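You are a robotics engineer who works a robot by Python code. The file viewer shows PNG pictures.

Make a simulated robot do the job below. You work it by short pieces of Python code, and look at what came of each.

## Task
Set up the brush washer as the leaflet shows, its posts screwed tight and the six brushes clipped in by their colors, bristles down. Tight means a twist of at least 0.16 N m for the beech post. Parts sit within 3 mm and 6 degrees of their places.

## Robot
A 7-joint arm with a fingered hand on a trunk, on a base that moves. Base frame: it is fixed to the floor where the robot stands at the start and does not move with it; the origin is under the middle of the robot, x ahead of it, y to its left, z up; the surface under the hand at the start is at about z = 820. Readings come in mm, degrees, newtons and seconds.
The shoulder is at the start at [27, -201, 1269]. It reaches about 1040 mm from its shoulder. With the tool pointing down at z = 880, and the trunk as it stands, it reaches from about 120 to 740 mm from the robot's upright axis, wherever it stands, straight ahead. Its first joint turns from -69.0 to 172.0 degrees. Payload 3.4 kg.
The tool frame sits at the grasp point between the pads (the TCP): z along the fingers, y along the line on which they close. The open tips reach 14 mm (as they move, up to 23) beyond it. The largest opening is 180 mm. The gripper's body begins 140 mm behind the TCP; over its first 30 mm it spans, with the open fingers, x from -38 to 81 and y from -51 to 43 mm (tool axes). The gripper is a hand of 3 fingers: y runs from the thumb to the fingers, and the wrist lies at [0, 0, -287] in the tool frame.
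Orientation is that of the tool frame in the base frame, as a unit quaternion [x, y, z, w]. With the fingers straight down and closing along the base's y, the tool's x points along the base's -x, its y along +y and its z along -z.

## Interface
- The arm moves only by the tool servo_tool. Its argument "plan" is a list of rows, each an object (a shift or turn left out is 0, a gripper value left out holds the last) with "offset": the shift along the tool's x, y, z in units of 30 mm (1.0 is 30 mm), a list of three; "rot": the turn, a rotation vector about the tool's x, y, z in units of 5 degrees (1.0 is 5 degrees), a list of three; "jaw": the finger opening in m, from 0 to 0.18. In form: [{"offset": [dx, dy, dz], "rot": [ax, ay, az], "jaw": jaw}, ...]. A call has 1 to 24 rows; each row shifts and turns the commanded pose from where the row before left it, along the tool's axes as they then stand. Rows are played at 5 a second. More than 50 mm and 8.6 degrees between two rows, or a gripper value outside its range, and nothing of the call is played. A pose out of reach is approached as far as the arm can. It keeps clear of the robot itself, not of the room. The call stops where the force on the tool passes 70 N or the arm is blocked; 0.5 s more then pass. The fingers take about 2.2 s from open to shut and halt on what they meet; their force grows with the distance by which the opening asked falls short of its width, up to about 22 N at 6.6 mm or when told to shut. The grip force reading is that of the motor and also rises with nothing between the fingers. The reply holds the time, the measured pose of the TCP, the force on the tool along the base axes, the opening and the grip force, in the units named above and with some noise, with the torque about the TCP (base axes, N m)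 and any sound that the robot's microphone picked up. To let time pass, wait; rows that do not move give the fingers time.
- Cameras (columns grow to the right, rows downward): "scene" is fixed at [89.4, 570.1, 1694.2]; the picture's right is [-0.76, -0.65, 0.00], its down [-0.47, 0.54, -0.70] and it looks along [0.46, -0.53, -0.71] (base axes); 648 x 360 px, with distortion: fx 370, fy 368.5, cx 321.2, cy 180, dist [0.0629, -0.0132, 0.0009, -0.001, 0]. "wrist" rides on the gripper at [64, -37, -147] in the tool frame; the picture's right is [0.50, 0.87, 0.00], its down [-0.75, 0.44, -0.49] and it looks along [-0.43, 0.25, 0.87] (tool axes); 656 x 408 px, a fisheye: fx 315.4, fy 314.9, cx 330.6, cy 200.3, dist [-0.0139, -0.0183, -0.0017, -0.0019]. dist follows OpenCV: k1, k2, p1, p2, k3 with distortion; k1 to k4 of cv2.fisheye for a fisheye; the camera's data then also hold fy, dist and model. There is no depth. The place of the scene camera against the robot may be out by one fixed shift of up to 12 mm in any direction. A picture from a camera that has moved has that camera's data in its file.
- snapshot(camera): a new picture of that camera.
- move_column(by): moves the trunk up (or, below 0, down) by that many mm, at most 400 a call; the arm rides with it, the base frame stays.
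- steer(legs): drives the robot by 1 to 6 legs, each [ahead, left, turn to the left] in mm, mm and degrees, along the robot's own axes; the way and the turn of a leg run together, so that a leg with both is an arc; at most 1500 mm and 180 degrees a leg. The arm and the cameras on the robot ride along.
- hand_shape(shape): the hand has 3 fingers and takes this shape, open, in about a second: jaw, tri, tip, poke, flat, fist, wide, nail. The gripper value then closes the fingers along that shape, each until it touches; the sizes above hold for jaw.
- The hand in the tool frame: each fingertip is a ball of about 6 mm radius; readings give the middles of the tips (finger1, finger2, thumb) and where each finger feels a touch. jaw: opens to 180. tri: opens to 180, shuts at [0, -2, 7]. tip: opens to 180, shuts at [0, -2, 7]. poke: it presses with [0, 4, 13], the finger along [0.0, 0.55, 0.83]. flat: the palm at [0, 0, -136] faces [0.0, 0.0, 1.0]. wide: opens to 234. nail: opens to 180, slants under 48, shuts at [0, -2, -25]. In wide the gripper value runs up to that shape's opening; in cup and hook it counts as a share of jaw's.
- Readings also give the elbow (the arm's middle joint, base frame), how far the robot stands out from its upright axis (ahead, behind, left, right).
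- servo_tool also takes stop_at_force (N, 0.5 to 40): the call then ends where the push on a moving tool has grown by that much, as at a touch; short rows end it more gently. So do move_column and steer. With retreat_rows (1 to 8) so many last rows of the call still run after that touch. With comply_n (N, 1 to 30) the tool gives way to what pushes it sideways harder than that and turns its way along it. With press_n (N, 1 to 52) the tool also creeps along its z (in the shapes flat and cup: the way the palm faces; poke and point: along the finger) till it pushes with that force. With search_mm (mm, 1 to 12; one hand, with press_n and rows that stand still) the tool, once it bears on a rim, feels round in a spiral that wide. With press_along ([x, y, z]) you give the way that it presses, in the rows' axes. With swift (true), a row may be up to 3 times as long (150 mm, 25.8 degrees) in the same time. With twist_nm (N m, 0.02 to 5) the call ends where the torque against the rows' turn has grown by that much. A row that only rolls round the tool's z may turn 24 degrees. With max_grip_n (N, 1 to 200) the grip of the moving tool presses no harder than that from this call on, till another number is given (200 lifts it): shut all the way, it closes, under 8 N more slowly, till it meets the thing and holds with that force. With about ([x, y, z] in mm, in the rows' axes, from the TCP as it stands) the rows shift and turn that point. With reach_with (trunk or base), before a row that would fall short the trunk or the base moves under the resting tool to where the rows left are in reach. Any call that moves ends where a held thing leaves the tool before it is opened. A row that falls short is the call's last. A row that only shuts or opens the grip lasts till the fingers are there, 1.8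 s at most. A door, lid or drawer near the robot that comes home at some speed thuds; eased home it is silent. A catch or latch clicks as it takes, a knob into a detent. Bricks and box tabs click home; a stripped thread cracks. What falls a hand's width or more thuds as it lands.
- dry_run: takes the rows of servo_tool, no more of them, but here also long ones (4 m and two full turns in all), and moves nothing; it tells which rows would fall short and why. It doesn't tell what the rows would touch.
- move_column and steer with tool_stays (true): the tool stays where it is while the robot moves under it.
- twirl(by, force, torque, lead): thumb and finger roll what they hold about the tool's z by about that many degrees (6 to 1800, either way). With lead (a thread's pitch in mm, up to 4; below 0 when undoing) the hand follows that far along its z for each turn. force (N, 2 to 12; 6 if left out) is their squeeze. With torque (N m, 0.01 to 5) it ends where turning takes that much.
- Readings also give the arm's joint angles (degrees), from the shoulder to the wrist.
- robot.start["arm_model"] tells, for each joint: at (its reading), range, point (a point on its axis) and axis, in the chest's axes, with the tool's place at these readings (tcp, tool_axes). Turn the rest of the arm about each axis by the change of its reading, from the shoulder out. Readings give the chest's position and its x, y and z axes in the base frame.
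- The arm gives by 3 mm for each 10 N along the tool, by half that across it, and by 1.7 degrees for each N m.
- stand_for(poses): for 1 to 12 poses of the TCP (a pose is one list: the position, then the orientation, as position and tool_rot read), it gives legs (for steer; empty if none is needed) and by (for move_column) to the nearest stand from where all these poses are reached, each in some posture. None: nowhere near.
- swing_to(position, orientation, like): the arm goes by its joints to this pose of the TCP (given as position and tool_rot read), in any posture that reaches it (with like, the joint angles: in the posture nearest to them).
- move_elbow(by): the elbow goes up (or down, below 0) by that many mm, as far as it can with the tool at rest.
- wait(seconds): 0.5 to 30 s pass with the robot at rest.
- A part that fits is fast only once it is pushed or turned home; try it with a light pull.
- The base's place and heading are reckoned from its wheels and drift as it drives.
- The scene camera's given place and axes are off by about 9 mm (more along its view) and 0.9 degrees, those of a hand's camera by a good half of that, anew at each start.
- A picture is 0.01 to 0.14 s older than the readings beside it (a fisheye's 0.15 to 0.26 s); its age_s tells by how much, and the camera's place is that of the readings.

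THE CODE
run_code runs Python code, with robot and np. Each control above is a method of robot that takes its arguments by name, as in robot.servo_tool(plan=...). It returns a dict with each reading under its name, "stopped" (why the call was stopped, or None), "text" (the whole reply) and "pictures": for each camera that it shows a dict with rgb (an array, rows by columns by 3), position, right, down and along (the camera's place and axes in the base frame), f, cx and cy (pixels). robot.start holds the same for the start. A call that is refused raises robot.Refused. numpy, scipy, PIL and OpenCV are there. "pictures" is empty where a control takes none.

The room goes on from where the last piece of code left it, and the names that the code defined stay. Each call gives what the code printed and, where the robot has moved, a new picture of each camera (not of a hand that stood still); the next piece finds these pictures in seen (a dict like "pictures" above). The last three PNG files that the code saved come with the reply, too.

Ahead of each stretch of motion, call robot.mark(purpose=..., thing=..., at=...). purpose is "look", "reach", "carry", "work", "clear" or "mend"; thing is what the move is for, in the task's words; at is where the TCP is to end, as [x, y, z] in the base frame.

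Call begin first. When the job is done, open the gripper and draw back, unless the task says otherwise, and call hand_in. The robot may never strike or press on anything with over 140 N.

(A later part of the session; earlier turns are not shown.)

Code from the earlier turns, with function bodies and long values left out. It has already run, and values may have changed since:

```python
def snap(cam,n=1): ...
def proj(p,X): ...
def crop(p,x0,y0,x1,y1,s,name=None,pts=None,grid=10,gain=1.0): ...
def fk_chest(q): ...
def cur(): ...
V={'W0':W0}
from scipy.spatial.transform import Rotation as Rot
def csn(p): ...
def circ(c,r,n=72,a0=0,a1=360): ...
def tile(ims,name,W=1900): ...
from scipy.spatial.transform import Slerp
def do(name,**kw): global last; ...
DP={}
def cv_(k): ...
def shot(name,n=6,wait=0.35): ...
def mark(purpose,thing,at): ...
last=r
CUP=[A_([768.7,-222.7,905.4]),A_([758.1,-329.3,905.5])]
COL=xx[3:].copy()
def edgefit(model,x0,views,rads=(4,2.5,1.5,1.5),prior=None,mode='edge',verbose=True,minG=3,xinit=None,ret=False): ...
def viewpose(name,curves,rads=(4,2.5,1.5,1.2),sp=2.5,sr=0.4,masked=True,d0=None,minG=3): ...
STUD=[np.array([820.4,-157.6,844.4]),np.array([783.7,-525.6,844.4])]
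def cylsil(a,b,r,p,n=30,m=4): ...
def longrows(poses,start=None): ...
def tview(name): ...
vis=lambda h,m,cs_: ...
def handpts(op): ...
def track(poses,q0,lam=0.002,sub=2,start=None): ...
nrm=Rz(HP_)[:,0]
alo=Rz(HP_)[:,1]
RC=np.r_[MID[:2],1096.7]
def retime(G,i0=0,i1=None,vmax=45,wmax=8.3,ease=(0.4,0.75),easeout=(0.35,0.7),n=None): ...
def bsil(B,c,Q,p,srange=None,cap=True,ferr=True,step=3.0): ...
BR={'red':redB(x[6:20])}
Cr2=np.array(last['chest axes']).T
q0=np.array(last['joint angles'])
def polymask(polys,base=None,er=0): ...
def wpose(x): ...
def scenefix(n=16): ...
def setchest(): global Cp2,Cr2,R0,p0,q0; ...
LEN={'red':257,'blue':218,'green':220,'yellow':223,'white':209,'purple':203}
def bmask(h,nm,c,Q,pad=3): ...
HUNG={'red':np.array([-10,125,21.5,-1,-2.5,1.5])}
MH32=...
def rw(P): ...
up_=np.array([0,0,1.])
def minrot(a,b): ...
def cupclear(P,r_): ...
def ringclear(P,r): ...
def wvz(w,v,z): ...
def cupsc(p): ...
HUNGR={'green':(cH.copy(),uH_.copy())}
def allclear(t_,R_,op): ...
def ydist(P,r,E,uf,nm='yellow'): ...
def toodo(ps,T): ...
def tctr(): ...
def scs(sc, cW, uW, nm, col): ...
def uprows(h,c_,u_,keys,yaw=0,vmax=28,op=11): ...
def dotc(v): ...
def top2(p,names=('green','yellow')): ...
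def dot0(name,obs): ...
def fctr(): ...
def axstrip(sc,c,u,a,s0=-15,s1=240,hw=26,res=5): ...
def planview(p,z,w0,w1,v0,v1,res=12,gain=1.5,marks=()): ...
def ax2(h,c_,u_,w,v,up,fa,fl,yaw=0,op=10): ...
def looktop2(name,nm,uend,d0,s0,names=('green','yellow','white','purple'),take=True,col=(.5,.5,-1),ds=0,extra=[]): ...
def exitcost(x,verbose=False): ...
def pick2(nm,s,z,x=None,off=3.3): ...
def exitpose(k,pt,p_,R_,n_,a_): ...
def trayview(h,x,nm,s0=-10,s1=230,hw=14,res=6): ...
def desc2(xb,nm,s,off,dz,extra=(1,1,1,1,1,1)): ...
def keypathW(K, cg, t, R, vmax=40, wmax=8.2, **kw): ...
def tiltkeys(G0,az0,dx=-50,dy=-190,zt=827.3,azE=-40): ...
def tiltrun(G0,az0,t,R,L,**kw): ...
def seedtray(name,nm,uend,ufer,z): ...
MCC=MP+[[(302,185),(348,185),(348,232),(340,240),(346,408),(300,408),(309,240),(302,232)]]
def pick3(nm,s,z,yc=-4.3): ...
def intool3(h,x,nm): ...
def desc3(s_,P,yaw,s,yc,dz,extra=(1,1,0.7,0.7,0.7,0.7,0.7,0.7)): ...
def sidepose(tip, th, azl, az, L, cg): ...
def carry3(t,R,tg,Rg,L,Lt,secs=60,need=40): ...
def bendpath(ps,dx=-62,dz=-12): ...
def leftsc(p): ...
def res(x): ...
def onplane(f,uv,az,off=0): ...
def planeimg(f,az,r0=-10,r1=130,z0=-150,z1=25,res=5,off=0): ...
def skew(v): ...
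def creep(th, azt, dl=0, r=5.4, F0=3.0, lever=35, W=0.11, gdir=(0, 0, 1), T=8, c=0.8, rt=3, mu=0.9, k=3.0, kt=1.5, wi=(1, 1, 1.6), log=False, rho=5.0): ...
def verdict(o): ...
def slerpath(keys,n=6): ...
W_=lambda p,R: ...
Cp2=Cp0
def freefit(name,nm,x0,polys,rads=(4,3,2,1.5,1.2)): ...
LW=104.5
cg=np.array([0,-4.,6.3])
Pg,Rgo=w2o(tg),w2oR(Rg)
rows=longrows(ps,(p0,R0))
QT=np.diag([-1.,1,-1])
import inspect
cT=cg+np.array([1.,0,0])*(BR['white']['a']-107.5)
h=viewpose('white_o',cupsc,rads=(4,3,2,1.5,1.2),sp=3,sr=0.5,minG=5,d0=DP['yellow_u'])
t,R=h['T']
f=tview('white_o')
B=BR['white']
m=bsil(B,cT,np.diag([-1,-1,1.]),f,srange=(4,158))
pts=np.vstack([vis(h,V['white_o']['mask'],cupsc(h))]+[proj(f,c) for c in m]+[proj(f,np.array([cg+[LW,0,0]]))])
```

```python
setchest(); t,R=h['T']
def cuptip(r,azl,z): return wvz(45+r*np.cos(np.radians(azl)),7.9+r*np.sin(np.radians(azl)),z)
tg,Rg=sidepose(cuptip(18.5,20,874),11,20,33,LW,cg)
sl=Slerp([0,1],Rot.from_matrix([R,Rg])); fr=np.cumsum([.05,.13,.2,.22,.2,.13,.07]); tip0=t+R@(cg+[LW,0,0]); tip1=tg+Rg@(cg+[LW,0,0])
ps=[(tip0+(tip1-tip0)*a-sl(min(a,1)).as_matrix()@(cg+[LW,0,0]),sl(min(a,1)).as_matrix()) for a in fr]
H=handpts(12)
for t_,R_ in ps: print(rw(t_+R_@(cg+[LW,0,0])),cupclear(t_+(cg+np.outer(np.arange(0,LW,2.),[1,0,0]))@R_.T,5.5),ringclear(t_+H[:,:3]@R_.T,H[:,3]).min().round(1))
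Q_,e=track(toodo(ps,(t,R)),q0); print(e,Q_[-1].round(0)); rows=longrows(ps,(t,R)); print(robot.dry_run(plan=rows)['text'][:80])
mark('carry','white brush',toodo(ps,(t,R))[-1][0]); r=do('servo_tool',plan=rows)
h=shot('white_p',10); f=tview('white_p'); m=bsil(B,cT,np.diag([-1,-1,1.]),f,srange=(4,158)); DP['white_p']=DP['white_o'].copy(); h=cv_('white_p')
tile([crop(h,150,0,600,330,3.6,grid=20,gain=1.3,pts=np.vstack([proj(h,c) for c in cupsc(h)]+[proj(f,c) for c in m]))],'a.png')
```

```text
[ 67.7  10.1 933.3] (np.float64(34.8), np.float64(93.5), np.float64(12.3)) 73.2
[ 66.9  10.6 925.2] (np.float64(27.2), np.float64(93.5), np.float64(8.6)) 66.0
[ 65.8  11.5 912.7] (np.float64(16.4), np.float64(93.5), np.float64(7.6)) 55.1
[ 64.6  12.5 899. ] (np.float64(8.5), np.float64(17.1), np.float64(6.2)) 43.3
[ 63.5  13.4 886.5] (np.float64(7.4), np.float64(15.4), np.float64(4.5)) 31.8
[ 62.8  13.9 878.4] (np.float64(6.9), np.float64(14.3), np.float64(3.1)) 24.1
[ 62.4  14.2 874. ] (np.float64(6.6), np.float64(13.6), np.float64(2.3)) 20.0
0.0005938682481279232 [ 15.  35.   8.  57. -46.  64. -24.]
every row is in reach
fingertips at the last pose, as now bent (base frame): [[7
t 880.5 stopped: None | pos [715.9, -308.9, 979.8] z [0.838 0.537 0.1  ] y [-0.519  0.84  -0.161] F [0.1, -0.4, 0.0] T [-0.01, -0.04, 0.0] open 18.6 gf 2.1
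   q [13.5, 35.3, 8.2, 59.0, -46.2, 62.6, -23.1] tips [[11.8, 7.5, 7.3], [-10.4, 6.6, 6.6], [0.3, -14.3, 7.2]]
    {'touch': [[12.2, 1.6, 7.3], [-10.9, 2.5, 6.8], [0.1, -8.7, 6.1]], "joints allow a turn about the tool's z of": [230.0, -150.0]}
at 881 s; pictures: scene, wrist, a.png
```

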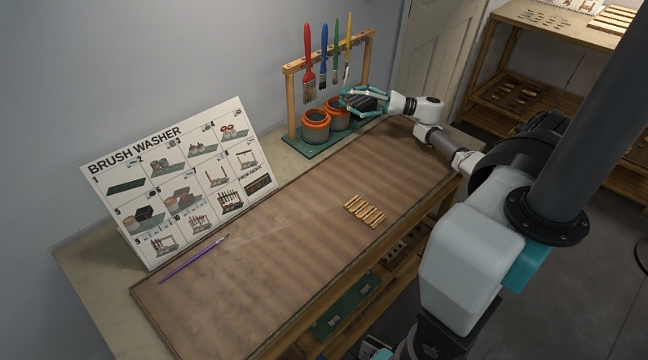

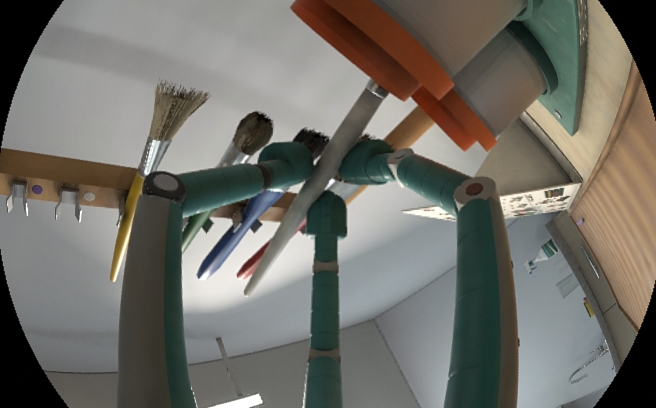

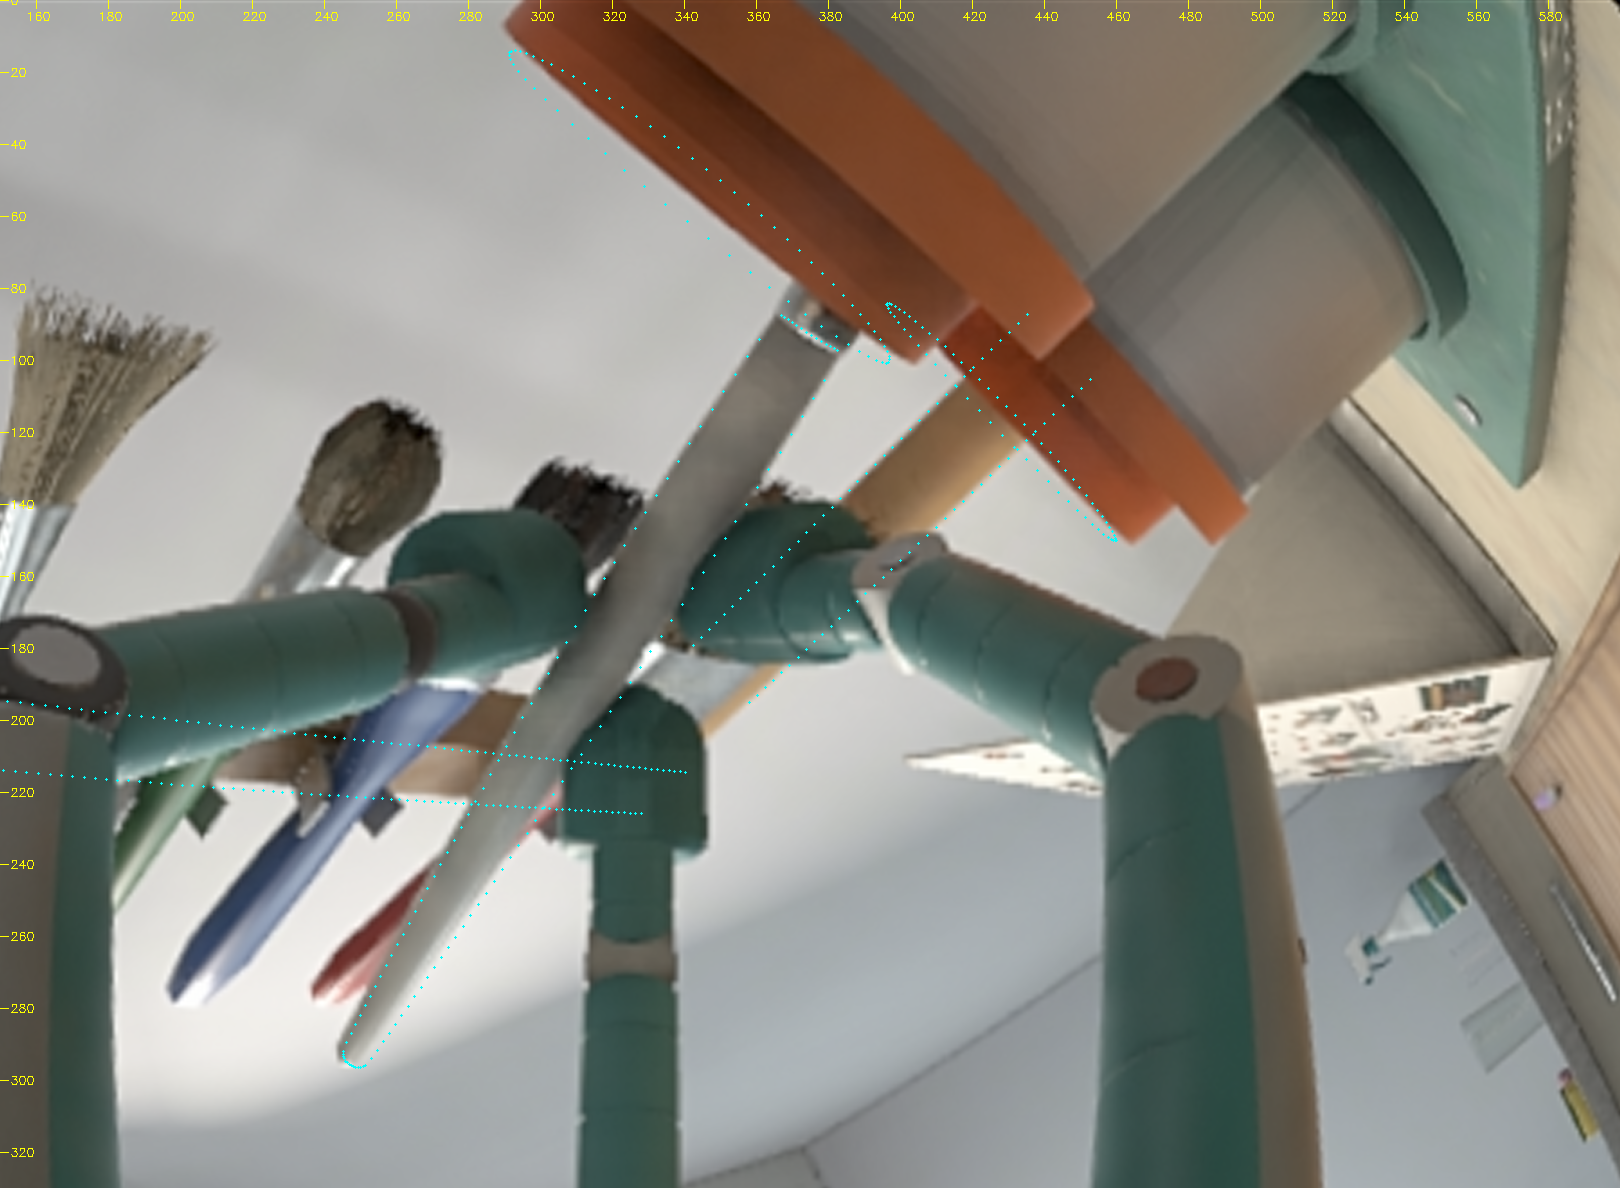

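```python
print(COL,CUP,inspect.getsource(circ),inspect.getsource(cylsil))
def arc(c,r,z,p,half=75,n=40):
    a0=np.arctan2(*(np.array(p['position'])[:2]-c[:2])[::-1]); a=a0+np.radians(np.linspace(-half,half,n)); return np.stack([c[0]+r*np.cos(a),c[1]+r*np.sin(a),np.full(n,z)],1)
def lowc(p):
    out=[arc(CUP[i],39.5,921.5,p,65) for i in (0,1)]
    for i in (0,1): out+=cylsil(np.r_[CUP[i][:2],912.5],np.r_[CUP[i][:2],921],39.5,p,6,1)+cylsil(np.r_[CUP[i][:2],904.5],np.r_[CUP[i][:2],911.5],50.4,p,6,1)
    c=np.r_[STUD[0][:2],1084.7]; out+=cylsil(c-[0,0,190],c-[0,0,30],12.95,p,40,6); c=np.r_[STUD[1][:2],1084.7]; out+=cylsil(c-[0,0,190],c-[0,0,30],12.95,p,40,6)
    L=lambda w_,z_:np.array([RC-w_*nrm+v*alo+[0,0,z_] for v in np.arange(-195,196,3.)])
    return out+[L(-12,-12),L(12,12)]
t,R=h['T']; V['white_p']['mask']=polymask(MCC+bmask(h,'white',t+R@cT,R@np.diag([-1,-1,1.]),pad=4)+sum([bmask(h,n,*wpose(HUNG[n]),pad=5) for n in ('red','blue')],[]))
h=viewpose('white_p',lowc,rads=(8,6,4,3,2,1.5,1.2),sp=3,sr=0.3,minG=5,d0=DP['white_o']); t,R=h['T']; print(rw(t),rw(t+R@(cg+[LW,0,0])))
tile([crop(h,0,0,600,260,3,grid=20,gain=1.3,pts=vis(h,V['white_p']['mask'],lowc(h)))],'a.png')
```

```text
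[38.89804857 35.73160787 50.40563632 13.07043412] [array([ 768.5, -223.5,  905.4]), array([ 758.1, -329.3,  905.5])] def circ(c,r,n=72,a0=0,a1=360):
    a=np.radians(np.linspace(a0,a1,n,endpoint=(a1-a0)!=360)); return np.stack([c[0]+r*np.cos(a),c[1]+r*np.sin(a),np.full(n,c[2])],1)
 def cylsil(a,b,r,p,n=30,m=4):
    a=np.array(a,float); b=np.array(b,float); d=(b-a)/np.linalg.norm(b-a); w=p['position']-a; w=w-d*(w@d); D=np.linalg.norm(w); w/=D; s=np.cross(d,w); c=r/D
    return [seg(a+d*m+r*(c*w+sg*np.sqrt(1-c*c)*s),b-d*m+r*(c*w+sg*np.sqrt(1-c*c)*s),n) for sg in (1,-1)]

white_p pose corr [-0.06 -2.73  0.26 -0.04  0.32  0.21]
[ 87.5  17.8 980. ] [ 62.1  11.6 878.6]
at 881 s; pictures: a.png
```

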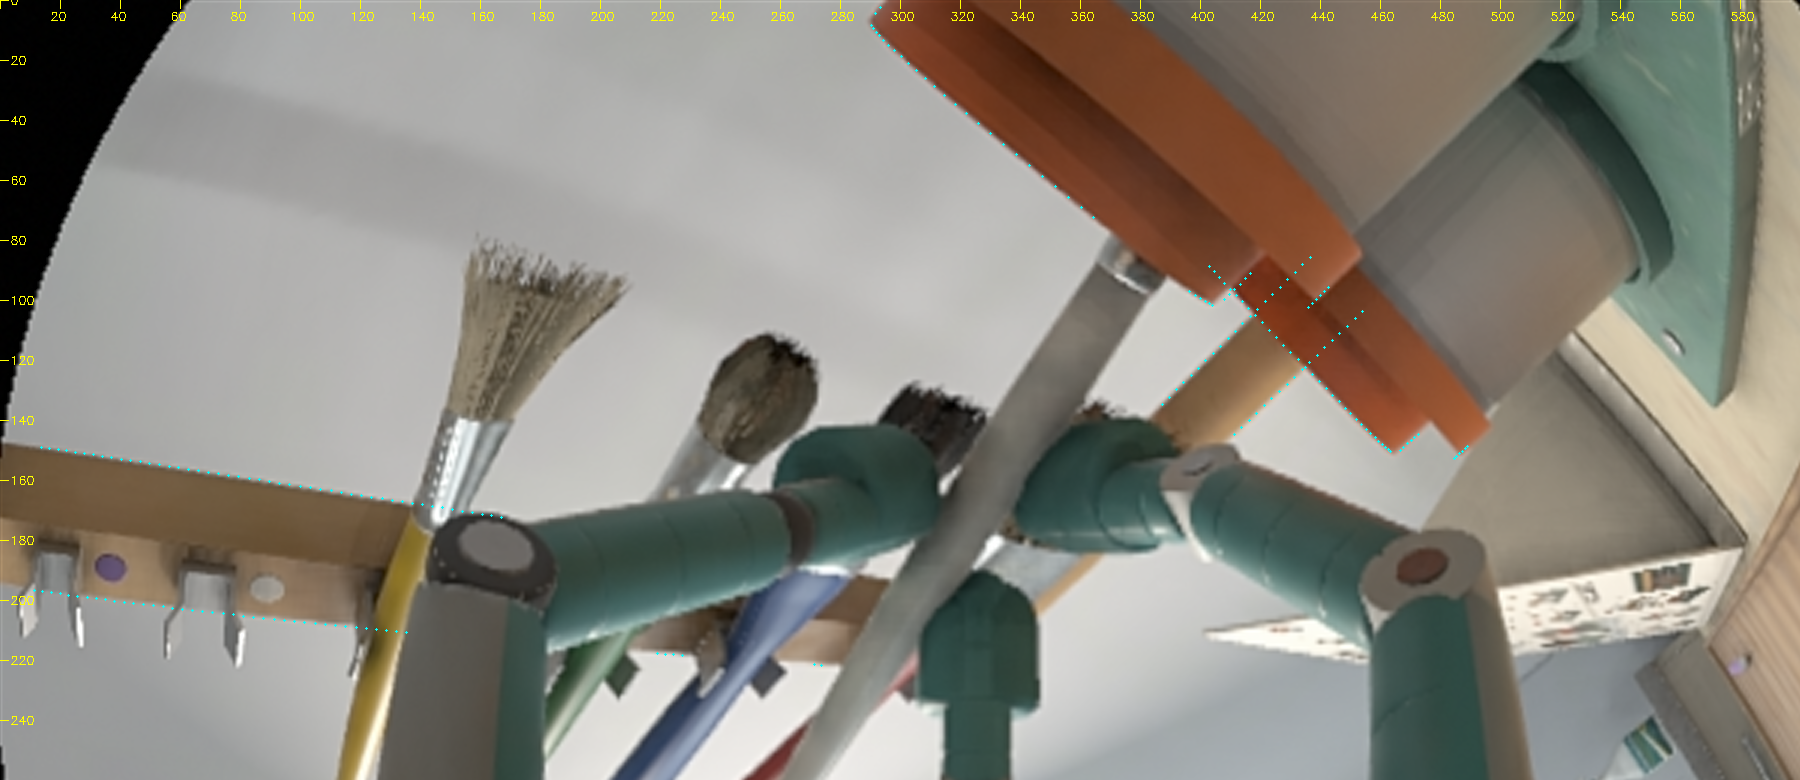

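```python
setchest(); t,R=h['T']
tg,Rg=sidepose(cuptip(15.5,20,855.5),11.5,20,33,LW,cg)
sl=Slerp([0,1],Rot.from_matrix([R,Rg])); fr=np.cumsum([.17,.22,.22,.17,.12,.07,.03]); tip0=t+R@(cg+[LW,0,0]); tip1=tg+Rg@(cg+[LW,0,0])
ps=[(tip0+(tip1-tip0)*a-sl(min(a,1)).as_matrix()@(cg+[LW,0,0]),sl(min(a,1)).as_matrix()) for a in fr]
for t_,R_ in ps[-3:]: print(rw(t_+R_@(cg+[LW,0,0])),cupclear(t_+(cg+np.outer(np.arange(0,LW,2.),[1,0,0]))@R_.T,5.5),ringclear(t_+H[:,:3]@R_.T,H[:,3]).min().round(1))
rows=longrows(ps,(t,R))
mark('carry','white brush',toodo(ps,(t,R))[-1][0]); r=do('servo_tool',plan=rows,stop_at_force=1.5)
h=shot('white_q',10); f=tview('white_q'); m=bsil(B,cT,np.diag([-1,-1,1.]),f,srange=(4,158)); DP['white_q']=DP['white_p'].copy(); h=cv_('white_q')
t,R=h['T']; V['white_q']['mask']=polymask(MCC+bmask(h,'white',t+R@cT,R@np.diag([-1,-1,1.]),pad=4)+sum([bmask(h,n,*wpose(HUNG[n]),pad=5) for n in ('red','blue')],[]))
h=viewpose('white_q',lowc,rads=(5,4,3,2,1.5,1.2),sp=3,sr=0.3,minG=5,d0=DP['white_p']); t,R=h['T']; print(rw(t),rw(t+R@(cg+[LW,0,0])))
tile([crop(h,150,0,600,330,3.6,grid=20,gain=1.3,pts=np.vstack([vis(h,V['white_q']['mask'],lowc(h))]+[proj(f,c) for c in m]))],'a.png')
```

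```text
[ 59.8  13.  857.8] (np.float64(3.8), np.float64(13.1), np.float64(1.5)) 5.6
[ 59.6  13.2 856.2] (np.float64(3.7), np.float64(12.8), np.float64(1.2)) 4.5
[ 59.6  13.2 855.5] (np.float64(3.6), np.float64(12.4), np.float64(1.1)) 3.9
t 882.2 stopped: None | pos [715.3, -307.6, 955.5] z [0.831 0.545 0.111] y [-0.524  0.833 -0.176] F [0.1, -0.8, -0.4] T [0.03, -0.02, 0.0] open 18.6 gf 2.3
   q [15.1, 34.0, 7.4, 53.8, -45.4, 65.7, -28.0] tips [[11.8, 7.5, 7.3], [-10.4, 6.6, 6.6], [0.3, -14.3, 7.2]]
    {'touch': [[11.7, 2.3, 7.1], [-10.9, 1.7, 6.8], [-0.1, -9.2, 6.0]], "joints allow a turn about the tool's z of": [230.0, -150.0]}
white_q pose corr [-0.87 -4.68 -0.59  0.02  0.07  0.21]
[ 88.2  19.3 954.6] [ 60.5  12.9 853.8]
at 882 s; pictures: scene, wrist, a.png
```

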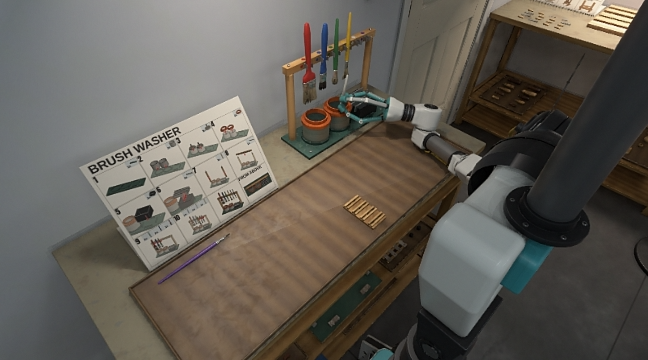

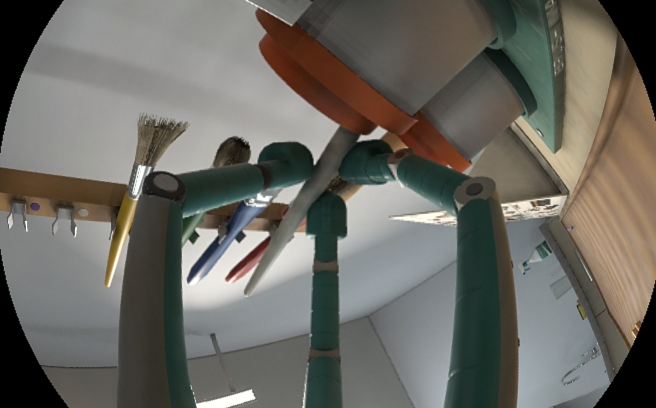

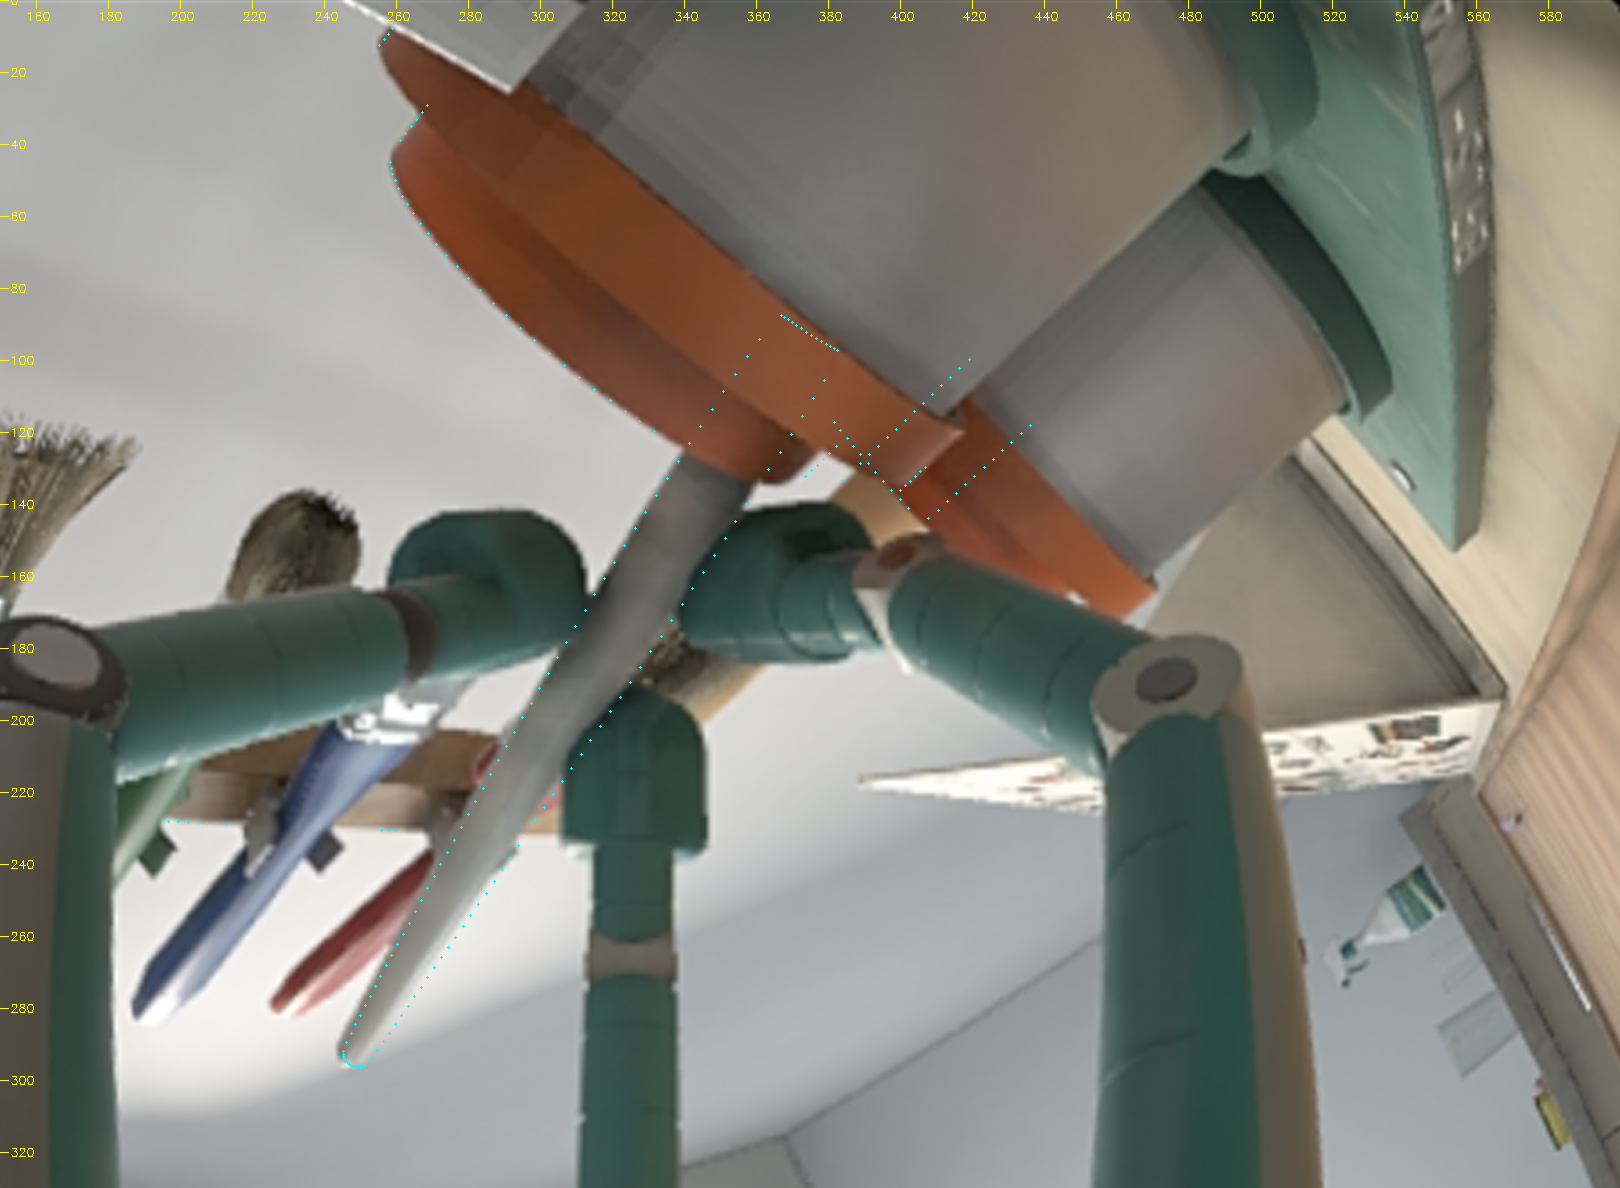

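```python
mark('clear','white brush',cur()[0]-cur()[1][:,0]*12)
rows=[{'offset':[-0.3/30,0,0],'jaw':0.0215},{'offset':[-1.2/30,0,0],'jaw':0.025},{'offset':[-3.5/30,0,0],'jaw':0.029},{'offset':[-4.5/30,0,0]},{'offset':[-2.5/30,0,0]}]
r=do('servo_tool',plan=rows); print(r['text'][-300:])
h=shot('white_r',12,wait=0.5); V['white_r']['sc']=scenefix(); f=tview('white_r'); m=bsil(B,cT+[15,0,0],np.diag([-1,-1,1.]),f,srange=(4,158)); DP['white_r']=DP['white_q'].copy(); h=cv_('white_r')
sc=V['white_r']['sc']; sc['position']=np.array(V['green_a']['sc']['position']); t,R=h['T']
tile([crop(h,150,0,500,330,3.6,grid=20,gain=1.3,pts=np.vstack([proj(h,c) for c in lowc(h)]+[proj(f,c) for c in m])),axstrip(sc,t+R@(cT+[15,0,0]),R[:,0],107.6)],'a.png')
```

```text
t 883.9 stopped: None | pos [714.2, -306.4, 967.8] z [0.829 0.548 0.111] y [-0.526  0.832 -0.176] F [-0.1, -0.2, -0.4] T [0.02, -0.03, 0.0] open 27.4 gf 0.1
   q [14.1, 34.6, 7.8, 56.6, -45.5, 64.4, -26.1] tips [[18.1, 11.5, 7.4], [-18.0, 10.3, 7.8], [0.4, -21.5, 8.1]]
    {"joints allow a turn about the tool's z of": [230.0, -150.0], 'the forearm leant on something, up to 5 N': ''}

the forearm leant on something, up to 5 N
trunk travel left (down, up): [-379.0, 163.0]
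robot x, y, heading: [82.4, 173.3, -4.6]
stands out: [693.0, 282.0, 252.0, 665.0]
chest position: [92.0, 164.8, 1272.8]
chest axes: [[0.9967, -0.0778, -0.024], [0.078, 0.9969, 0.0056], [0.0235, -0.0075, 0.9997]]
scene shift [ 0.51 -1.46]
at 884 s; pictures: scene, wrist, a.png
```

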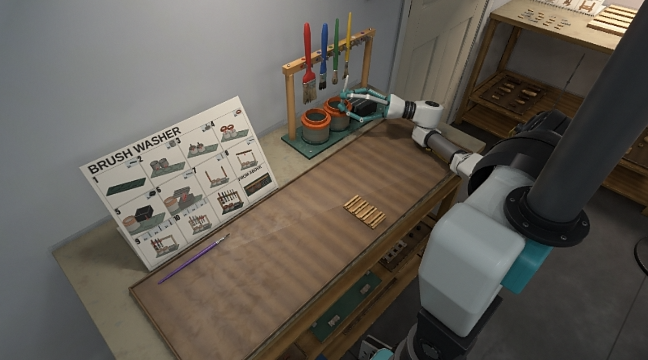

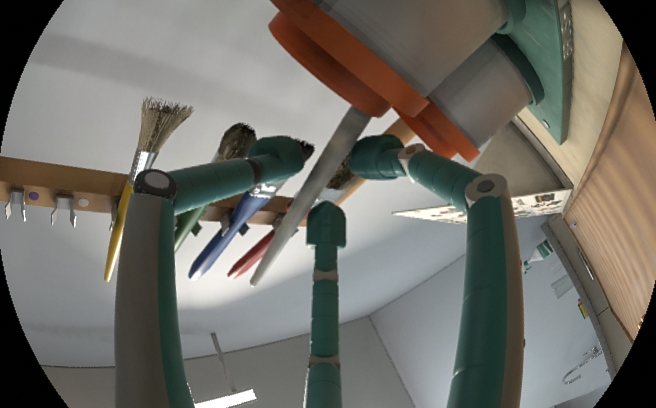

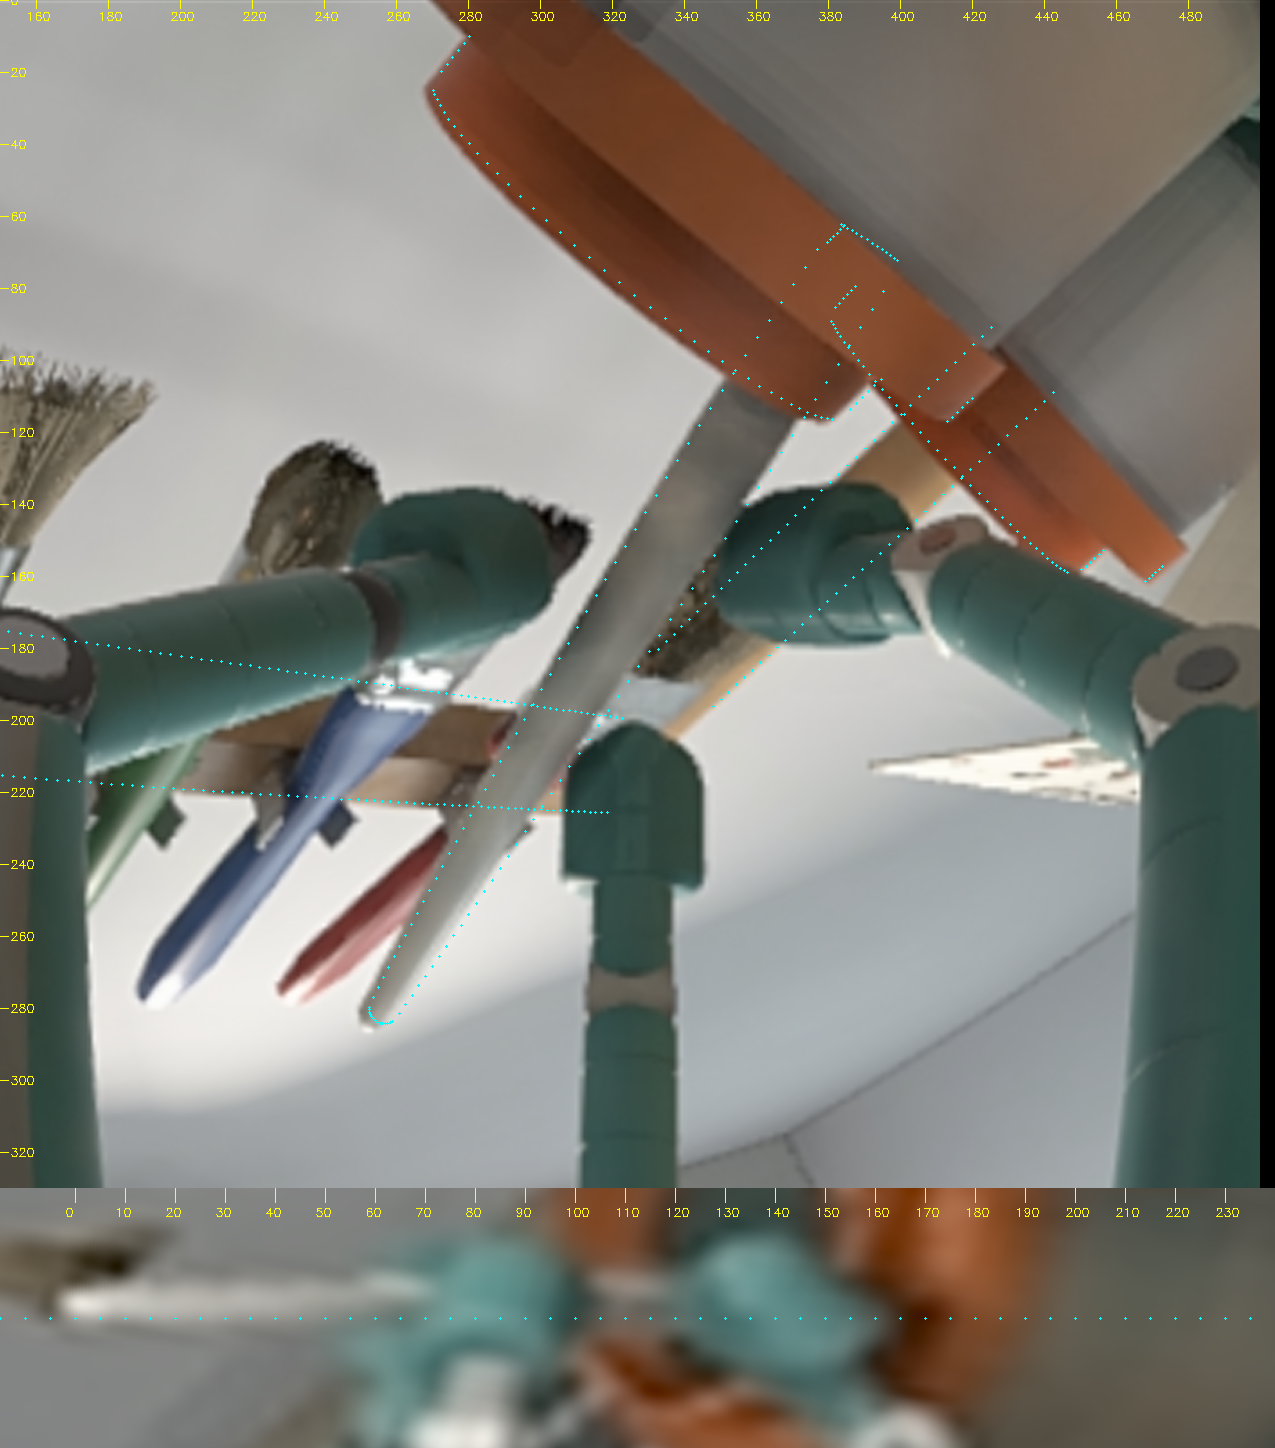

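```python
ks=[k for k in V if 'sc' in V[k]]; print(ks[-6:])
a=np.asarray(V[ks[-2]]['sc']['rgb'],np.float32); b=np.asarray(sc['rgb'],np.float32); d=np.clip(128+(b*a.mean()/b.mean()-a)*4,0,255)
tile([crop({'rgb':d},100,60,520,359,2.6,grid=40),crop(sc,380,80,500,200,6.5,grid=20,gain=1.5)],'a.png')
t,R=h['T']; V['white_r']['mask']=polymask(MCC+bmask(h,'white',t+R@(cT+[14,0,0]),R@np.diag([-1,-1,1.]),pad=4)+sum([bmask(h,n,*wpose(HUNG[n]),pad=5) for n in ('red','blue')],[]))
h=viewpose('white_r',lowc,rads=(5,4,3,2,1.5,1.2),sp=3,sr=0.3,minG=5,d0=DP['white_q']); t,R=h['T']; print(rw(t))
setchest(); p_,R_,pts_,axs_=fk_chest(np.array(V['white_q']['rd']['joint angles'])); print((pts_@Cr2.T+Cp2).round(0))
```

```text
['white_d', 'white_j', 'white_k', 'white_l', 'white_o', 'white_r']
white_r pose corr [-0.07 -3.86 -1.73 -0.05  0.15  0.14]
[ 90.1  20.5 965.1]
[[  99.   43. 1273.]
 [  93.  -32. 1273.]
 [ 111.  -98. 1180.]
 [ 183. -258.  972.]
 [ 265. -324.  920.]
 [ 474. -461.  928.]
 [ 520. -431.  934.]]
at 884 s; pictures: a.png
```

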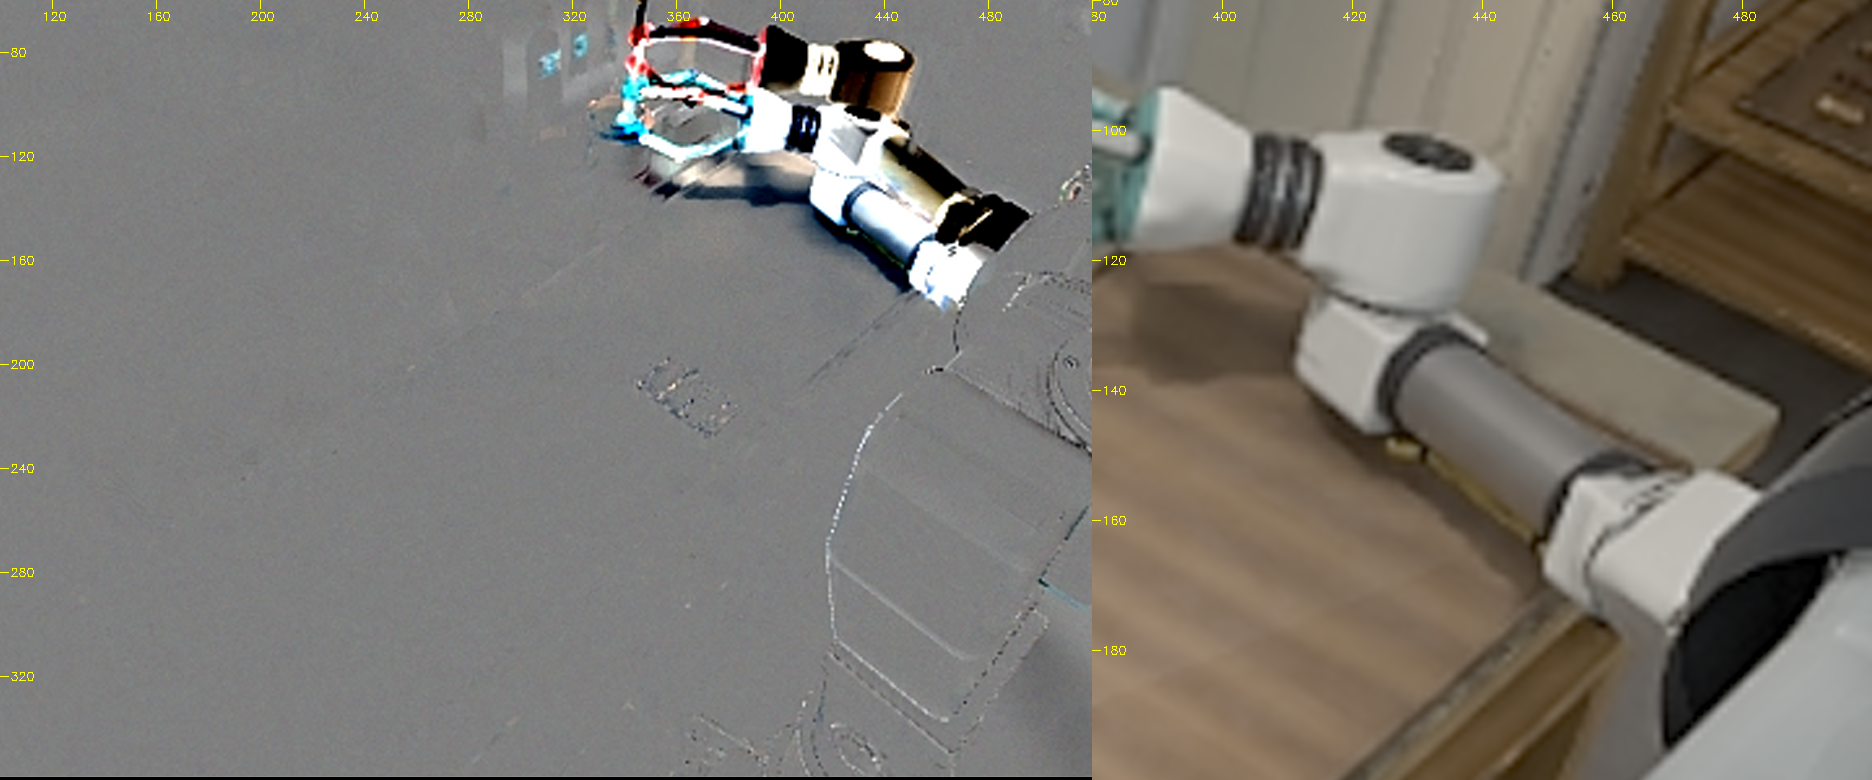

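```python
t,R=h['T']; print(HUNGR)
def standcQ(x,nm):  # tip w,v,z ; lean toward me, lean left (deg)
    u=up_-nrm*np.tan(np.radians(x[3]))+alo*np.tan(np.radians(x[4])); u/=np.linalg.norm(u); tip=wvz(*x[:3]); a=BR[nm]['a']; y=np.cross(u,alo); y/=np.linalg.norm(y)
    return tip+u*(LEN[nm]-1.5-a),np.stack([u,y,np.cross(u,y)],1),u,tip
def fitstand(name,nm,x0,polys,usesc=True,prior=(1.5,1.5,2,2,2),smax=135,rads=(4,3,2,1.5,1.2)):
    h=cv_(name); h['mask']=polymask(polys); views=[h]
    m=lambda x,p:bsil(BR[nm],*standcQ(x,nm)[:2],p,srange=(4,smax),step=2,ferr=False)
    x=edgefit(m,x0,views,rads=rads,prior=list(prior),minG=4); return x,vis(h,h['mask'],m(x,h))
u0=-R[:,0]; x0=np.r_[60.5,12.9,852,np.degrees(np.arctan2(-u0@nrm,u0[2])),np.degrees(np.arctan2(u0@alo,u0[2]))]; print(x0)
xs,pts=fitstand('white_r','white',x0,MH32); c,Q,u,tip=standcQ(xs,'white'); print('in tool',(R.T@(c-t)).round(1),(R.T@u).round(3),cupclear(tip+np.outer(np.arange(0,104,2.),u),5.4))
tile([crop(h,220,60,420,310,4,grid=20,gain=1.3,pts=pts),axstrip(sc,c,-u,107.6,res=4)],'a.png')
```

```text
{'green': (array([ 779.02404652, -329.99103609, 1096.8577644 ]), array([-0.00434189,  0.00202088,  1.00000643])), 'yellow': (array([ 774.43071728, -387.51265614, 1097.39624958]), array([-0.02025551,  0.0212834 ,  0.99949868]))}
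[ 60.5         12.9        852.          11.11499373   4.09273467]
[ 60.61  12.26 851.01  10.89   3.85] n 111 med 0.24
in tool [13.5 -4.9  5.5] [-1.    -0.005  0.001] (np.float64(4.4), np.float64(11.1), np.float64(-0.3))
at 884 s; pictures: a.png
```

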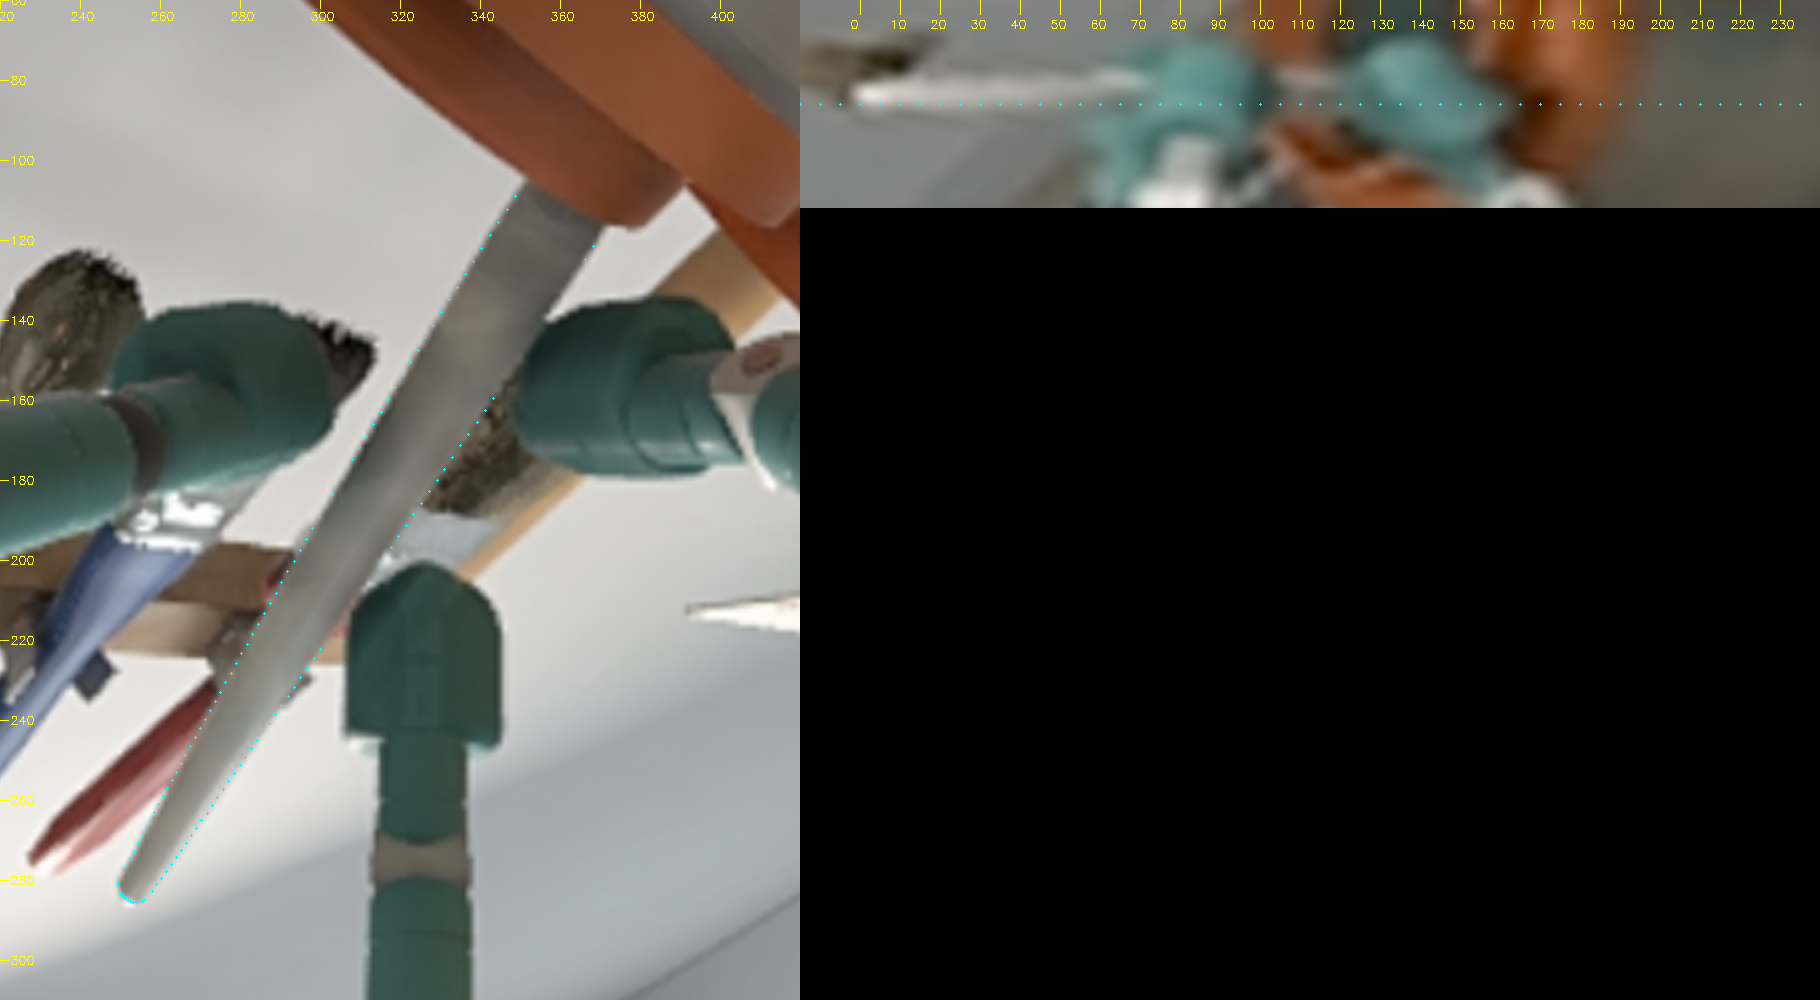

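```python
def standclear(P,r,xs,nm):
    c,Q,u,tip=standcQ(xs,nm); E=tip+u*(LEN[nm]-1.5); return ydist(P,r,E,-u,nm)
def cagepath(h,xs,nm,s1,roll,phi1=90,n=200,y1=0,r0=0.45,ops=(29,38,38,30)):
    t,R=h['T']; c,Q,u,tip=standcQ(xs,nm); a=BR[nm]['a']; cT_=R.T@(c-t); uT=R.T@u; k=-cT_[0]/uT[0]; s0=a-k; P0=cT_+uT*k
    Ra=minrot(-R[:,0],u)@R; rv0=Rot.from_matrix(R@Ra.T).as_rotvec(); PP=[];RR=[];OP=[]
    for f in np.linspace(0,1,n):
        g=np.clip((f-r0)/(1-r0),0,1); g=g*g*(3-2*g); ph=phi1*f
        Rk=Rot.from_rotvec(rv0*(1-f)).as_matrix()@Rot.from_rotvec(u*np.radians(roll*g)).as_matrix()@Ra@Rot.from_rotvec([0,np.radians(ph),0]).as_matrix()
        s=s0+(s1-s0)*min(1,f*2.5); sm=np.sin(np.radians(90*f))**4; ck=np.array([0,P0[1]+(-5.8-P0[1])*min(1,f*6)*(1-sm)+(y1-P0[1])*sm,P0[2]+(6.3-P0[2])*f])
        PP.append(c+u*(a-s)-Rk@ck); RR.append(Rk)
    return np.array(PP),np.array(RR)
setchest()
for roll in (0,12,24):
    G=cagepath(h,xs,'white',81,roll); ps=retime(G,vmax=30,wmax=7.8,ease=(0.3,0.65),easeout=(0.3,0.65)); Q_,e=track(toodo(ps,(t,R)),q0); print('roll',roll,len(ps),e)
    for (t_,R_),q in list(zip(ps,Q_[1:]))[::(1 if roll==12 else 5)]+[(ps[-1],Q_[-1])]:
        H=handpts(36); P=t_+H[:,:3]@R_.T; print(rw(t_),R_[:,2].round(2),'white %.1f ring %.1f'%(standclear(P,H[:,3],xs,'white').min(),ringclear(P,H[:,3]).min()),{k:float(v) for k,v in allclear(t_,R_,36).items()},q.round(0))
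```

```text
code372:3: RuntimeWarning: invalid value encountered in arccos
  def minrot(a,b): v=np.cross(a,b); return Rot.from_rotvec(v/np.linalg.norm(v)*np.arccos(a@b)).as_matrix()
numpy/linalg/_linalg.py:2431: RuntimeWarning: invalid value encountered in det
  r = _umath_linalg.det(a, signature=signature)
Traceback (most recent call last):
  File "code542", line 14, in <module>
    G=cagepath(h,xs,'white',81,roll); ps=retime(G,vmax=30,wmax=7.8,ease=(0.3,0.65),easeout=(0.3,0.65)); Q_,e=track(toodo(ps,(t,R)),q0); print('roll',roll,len(ps),e)
  File "code542", line 5, in cagepath
    Ra=minrot(-R[:,0],u)@R; rv0=Rot.from_matrix(R@Ra.T).as_rotvec(); PP=[];RR=[];OP=[]
                                ~~~~~~~~~~~~~~~^^^^^^^^
numpy.linalg.LinAlgError: SVD did not converge
at 884 s; pictures: none, as the robot has not moved
```

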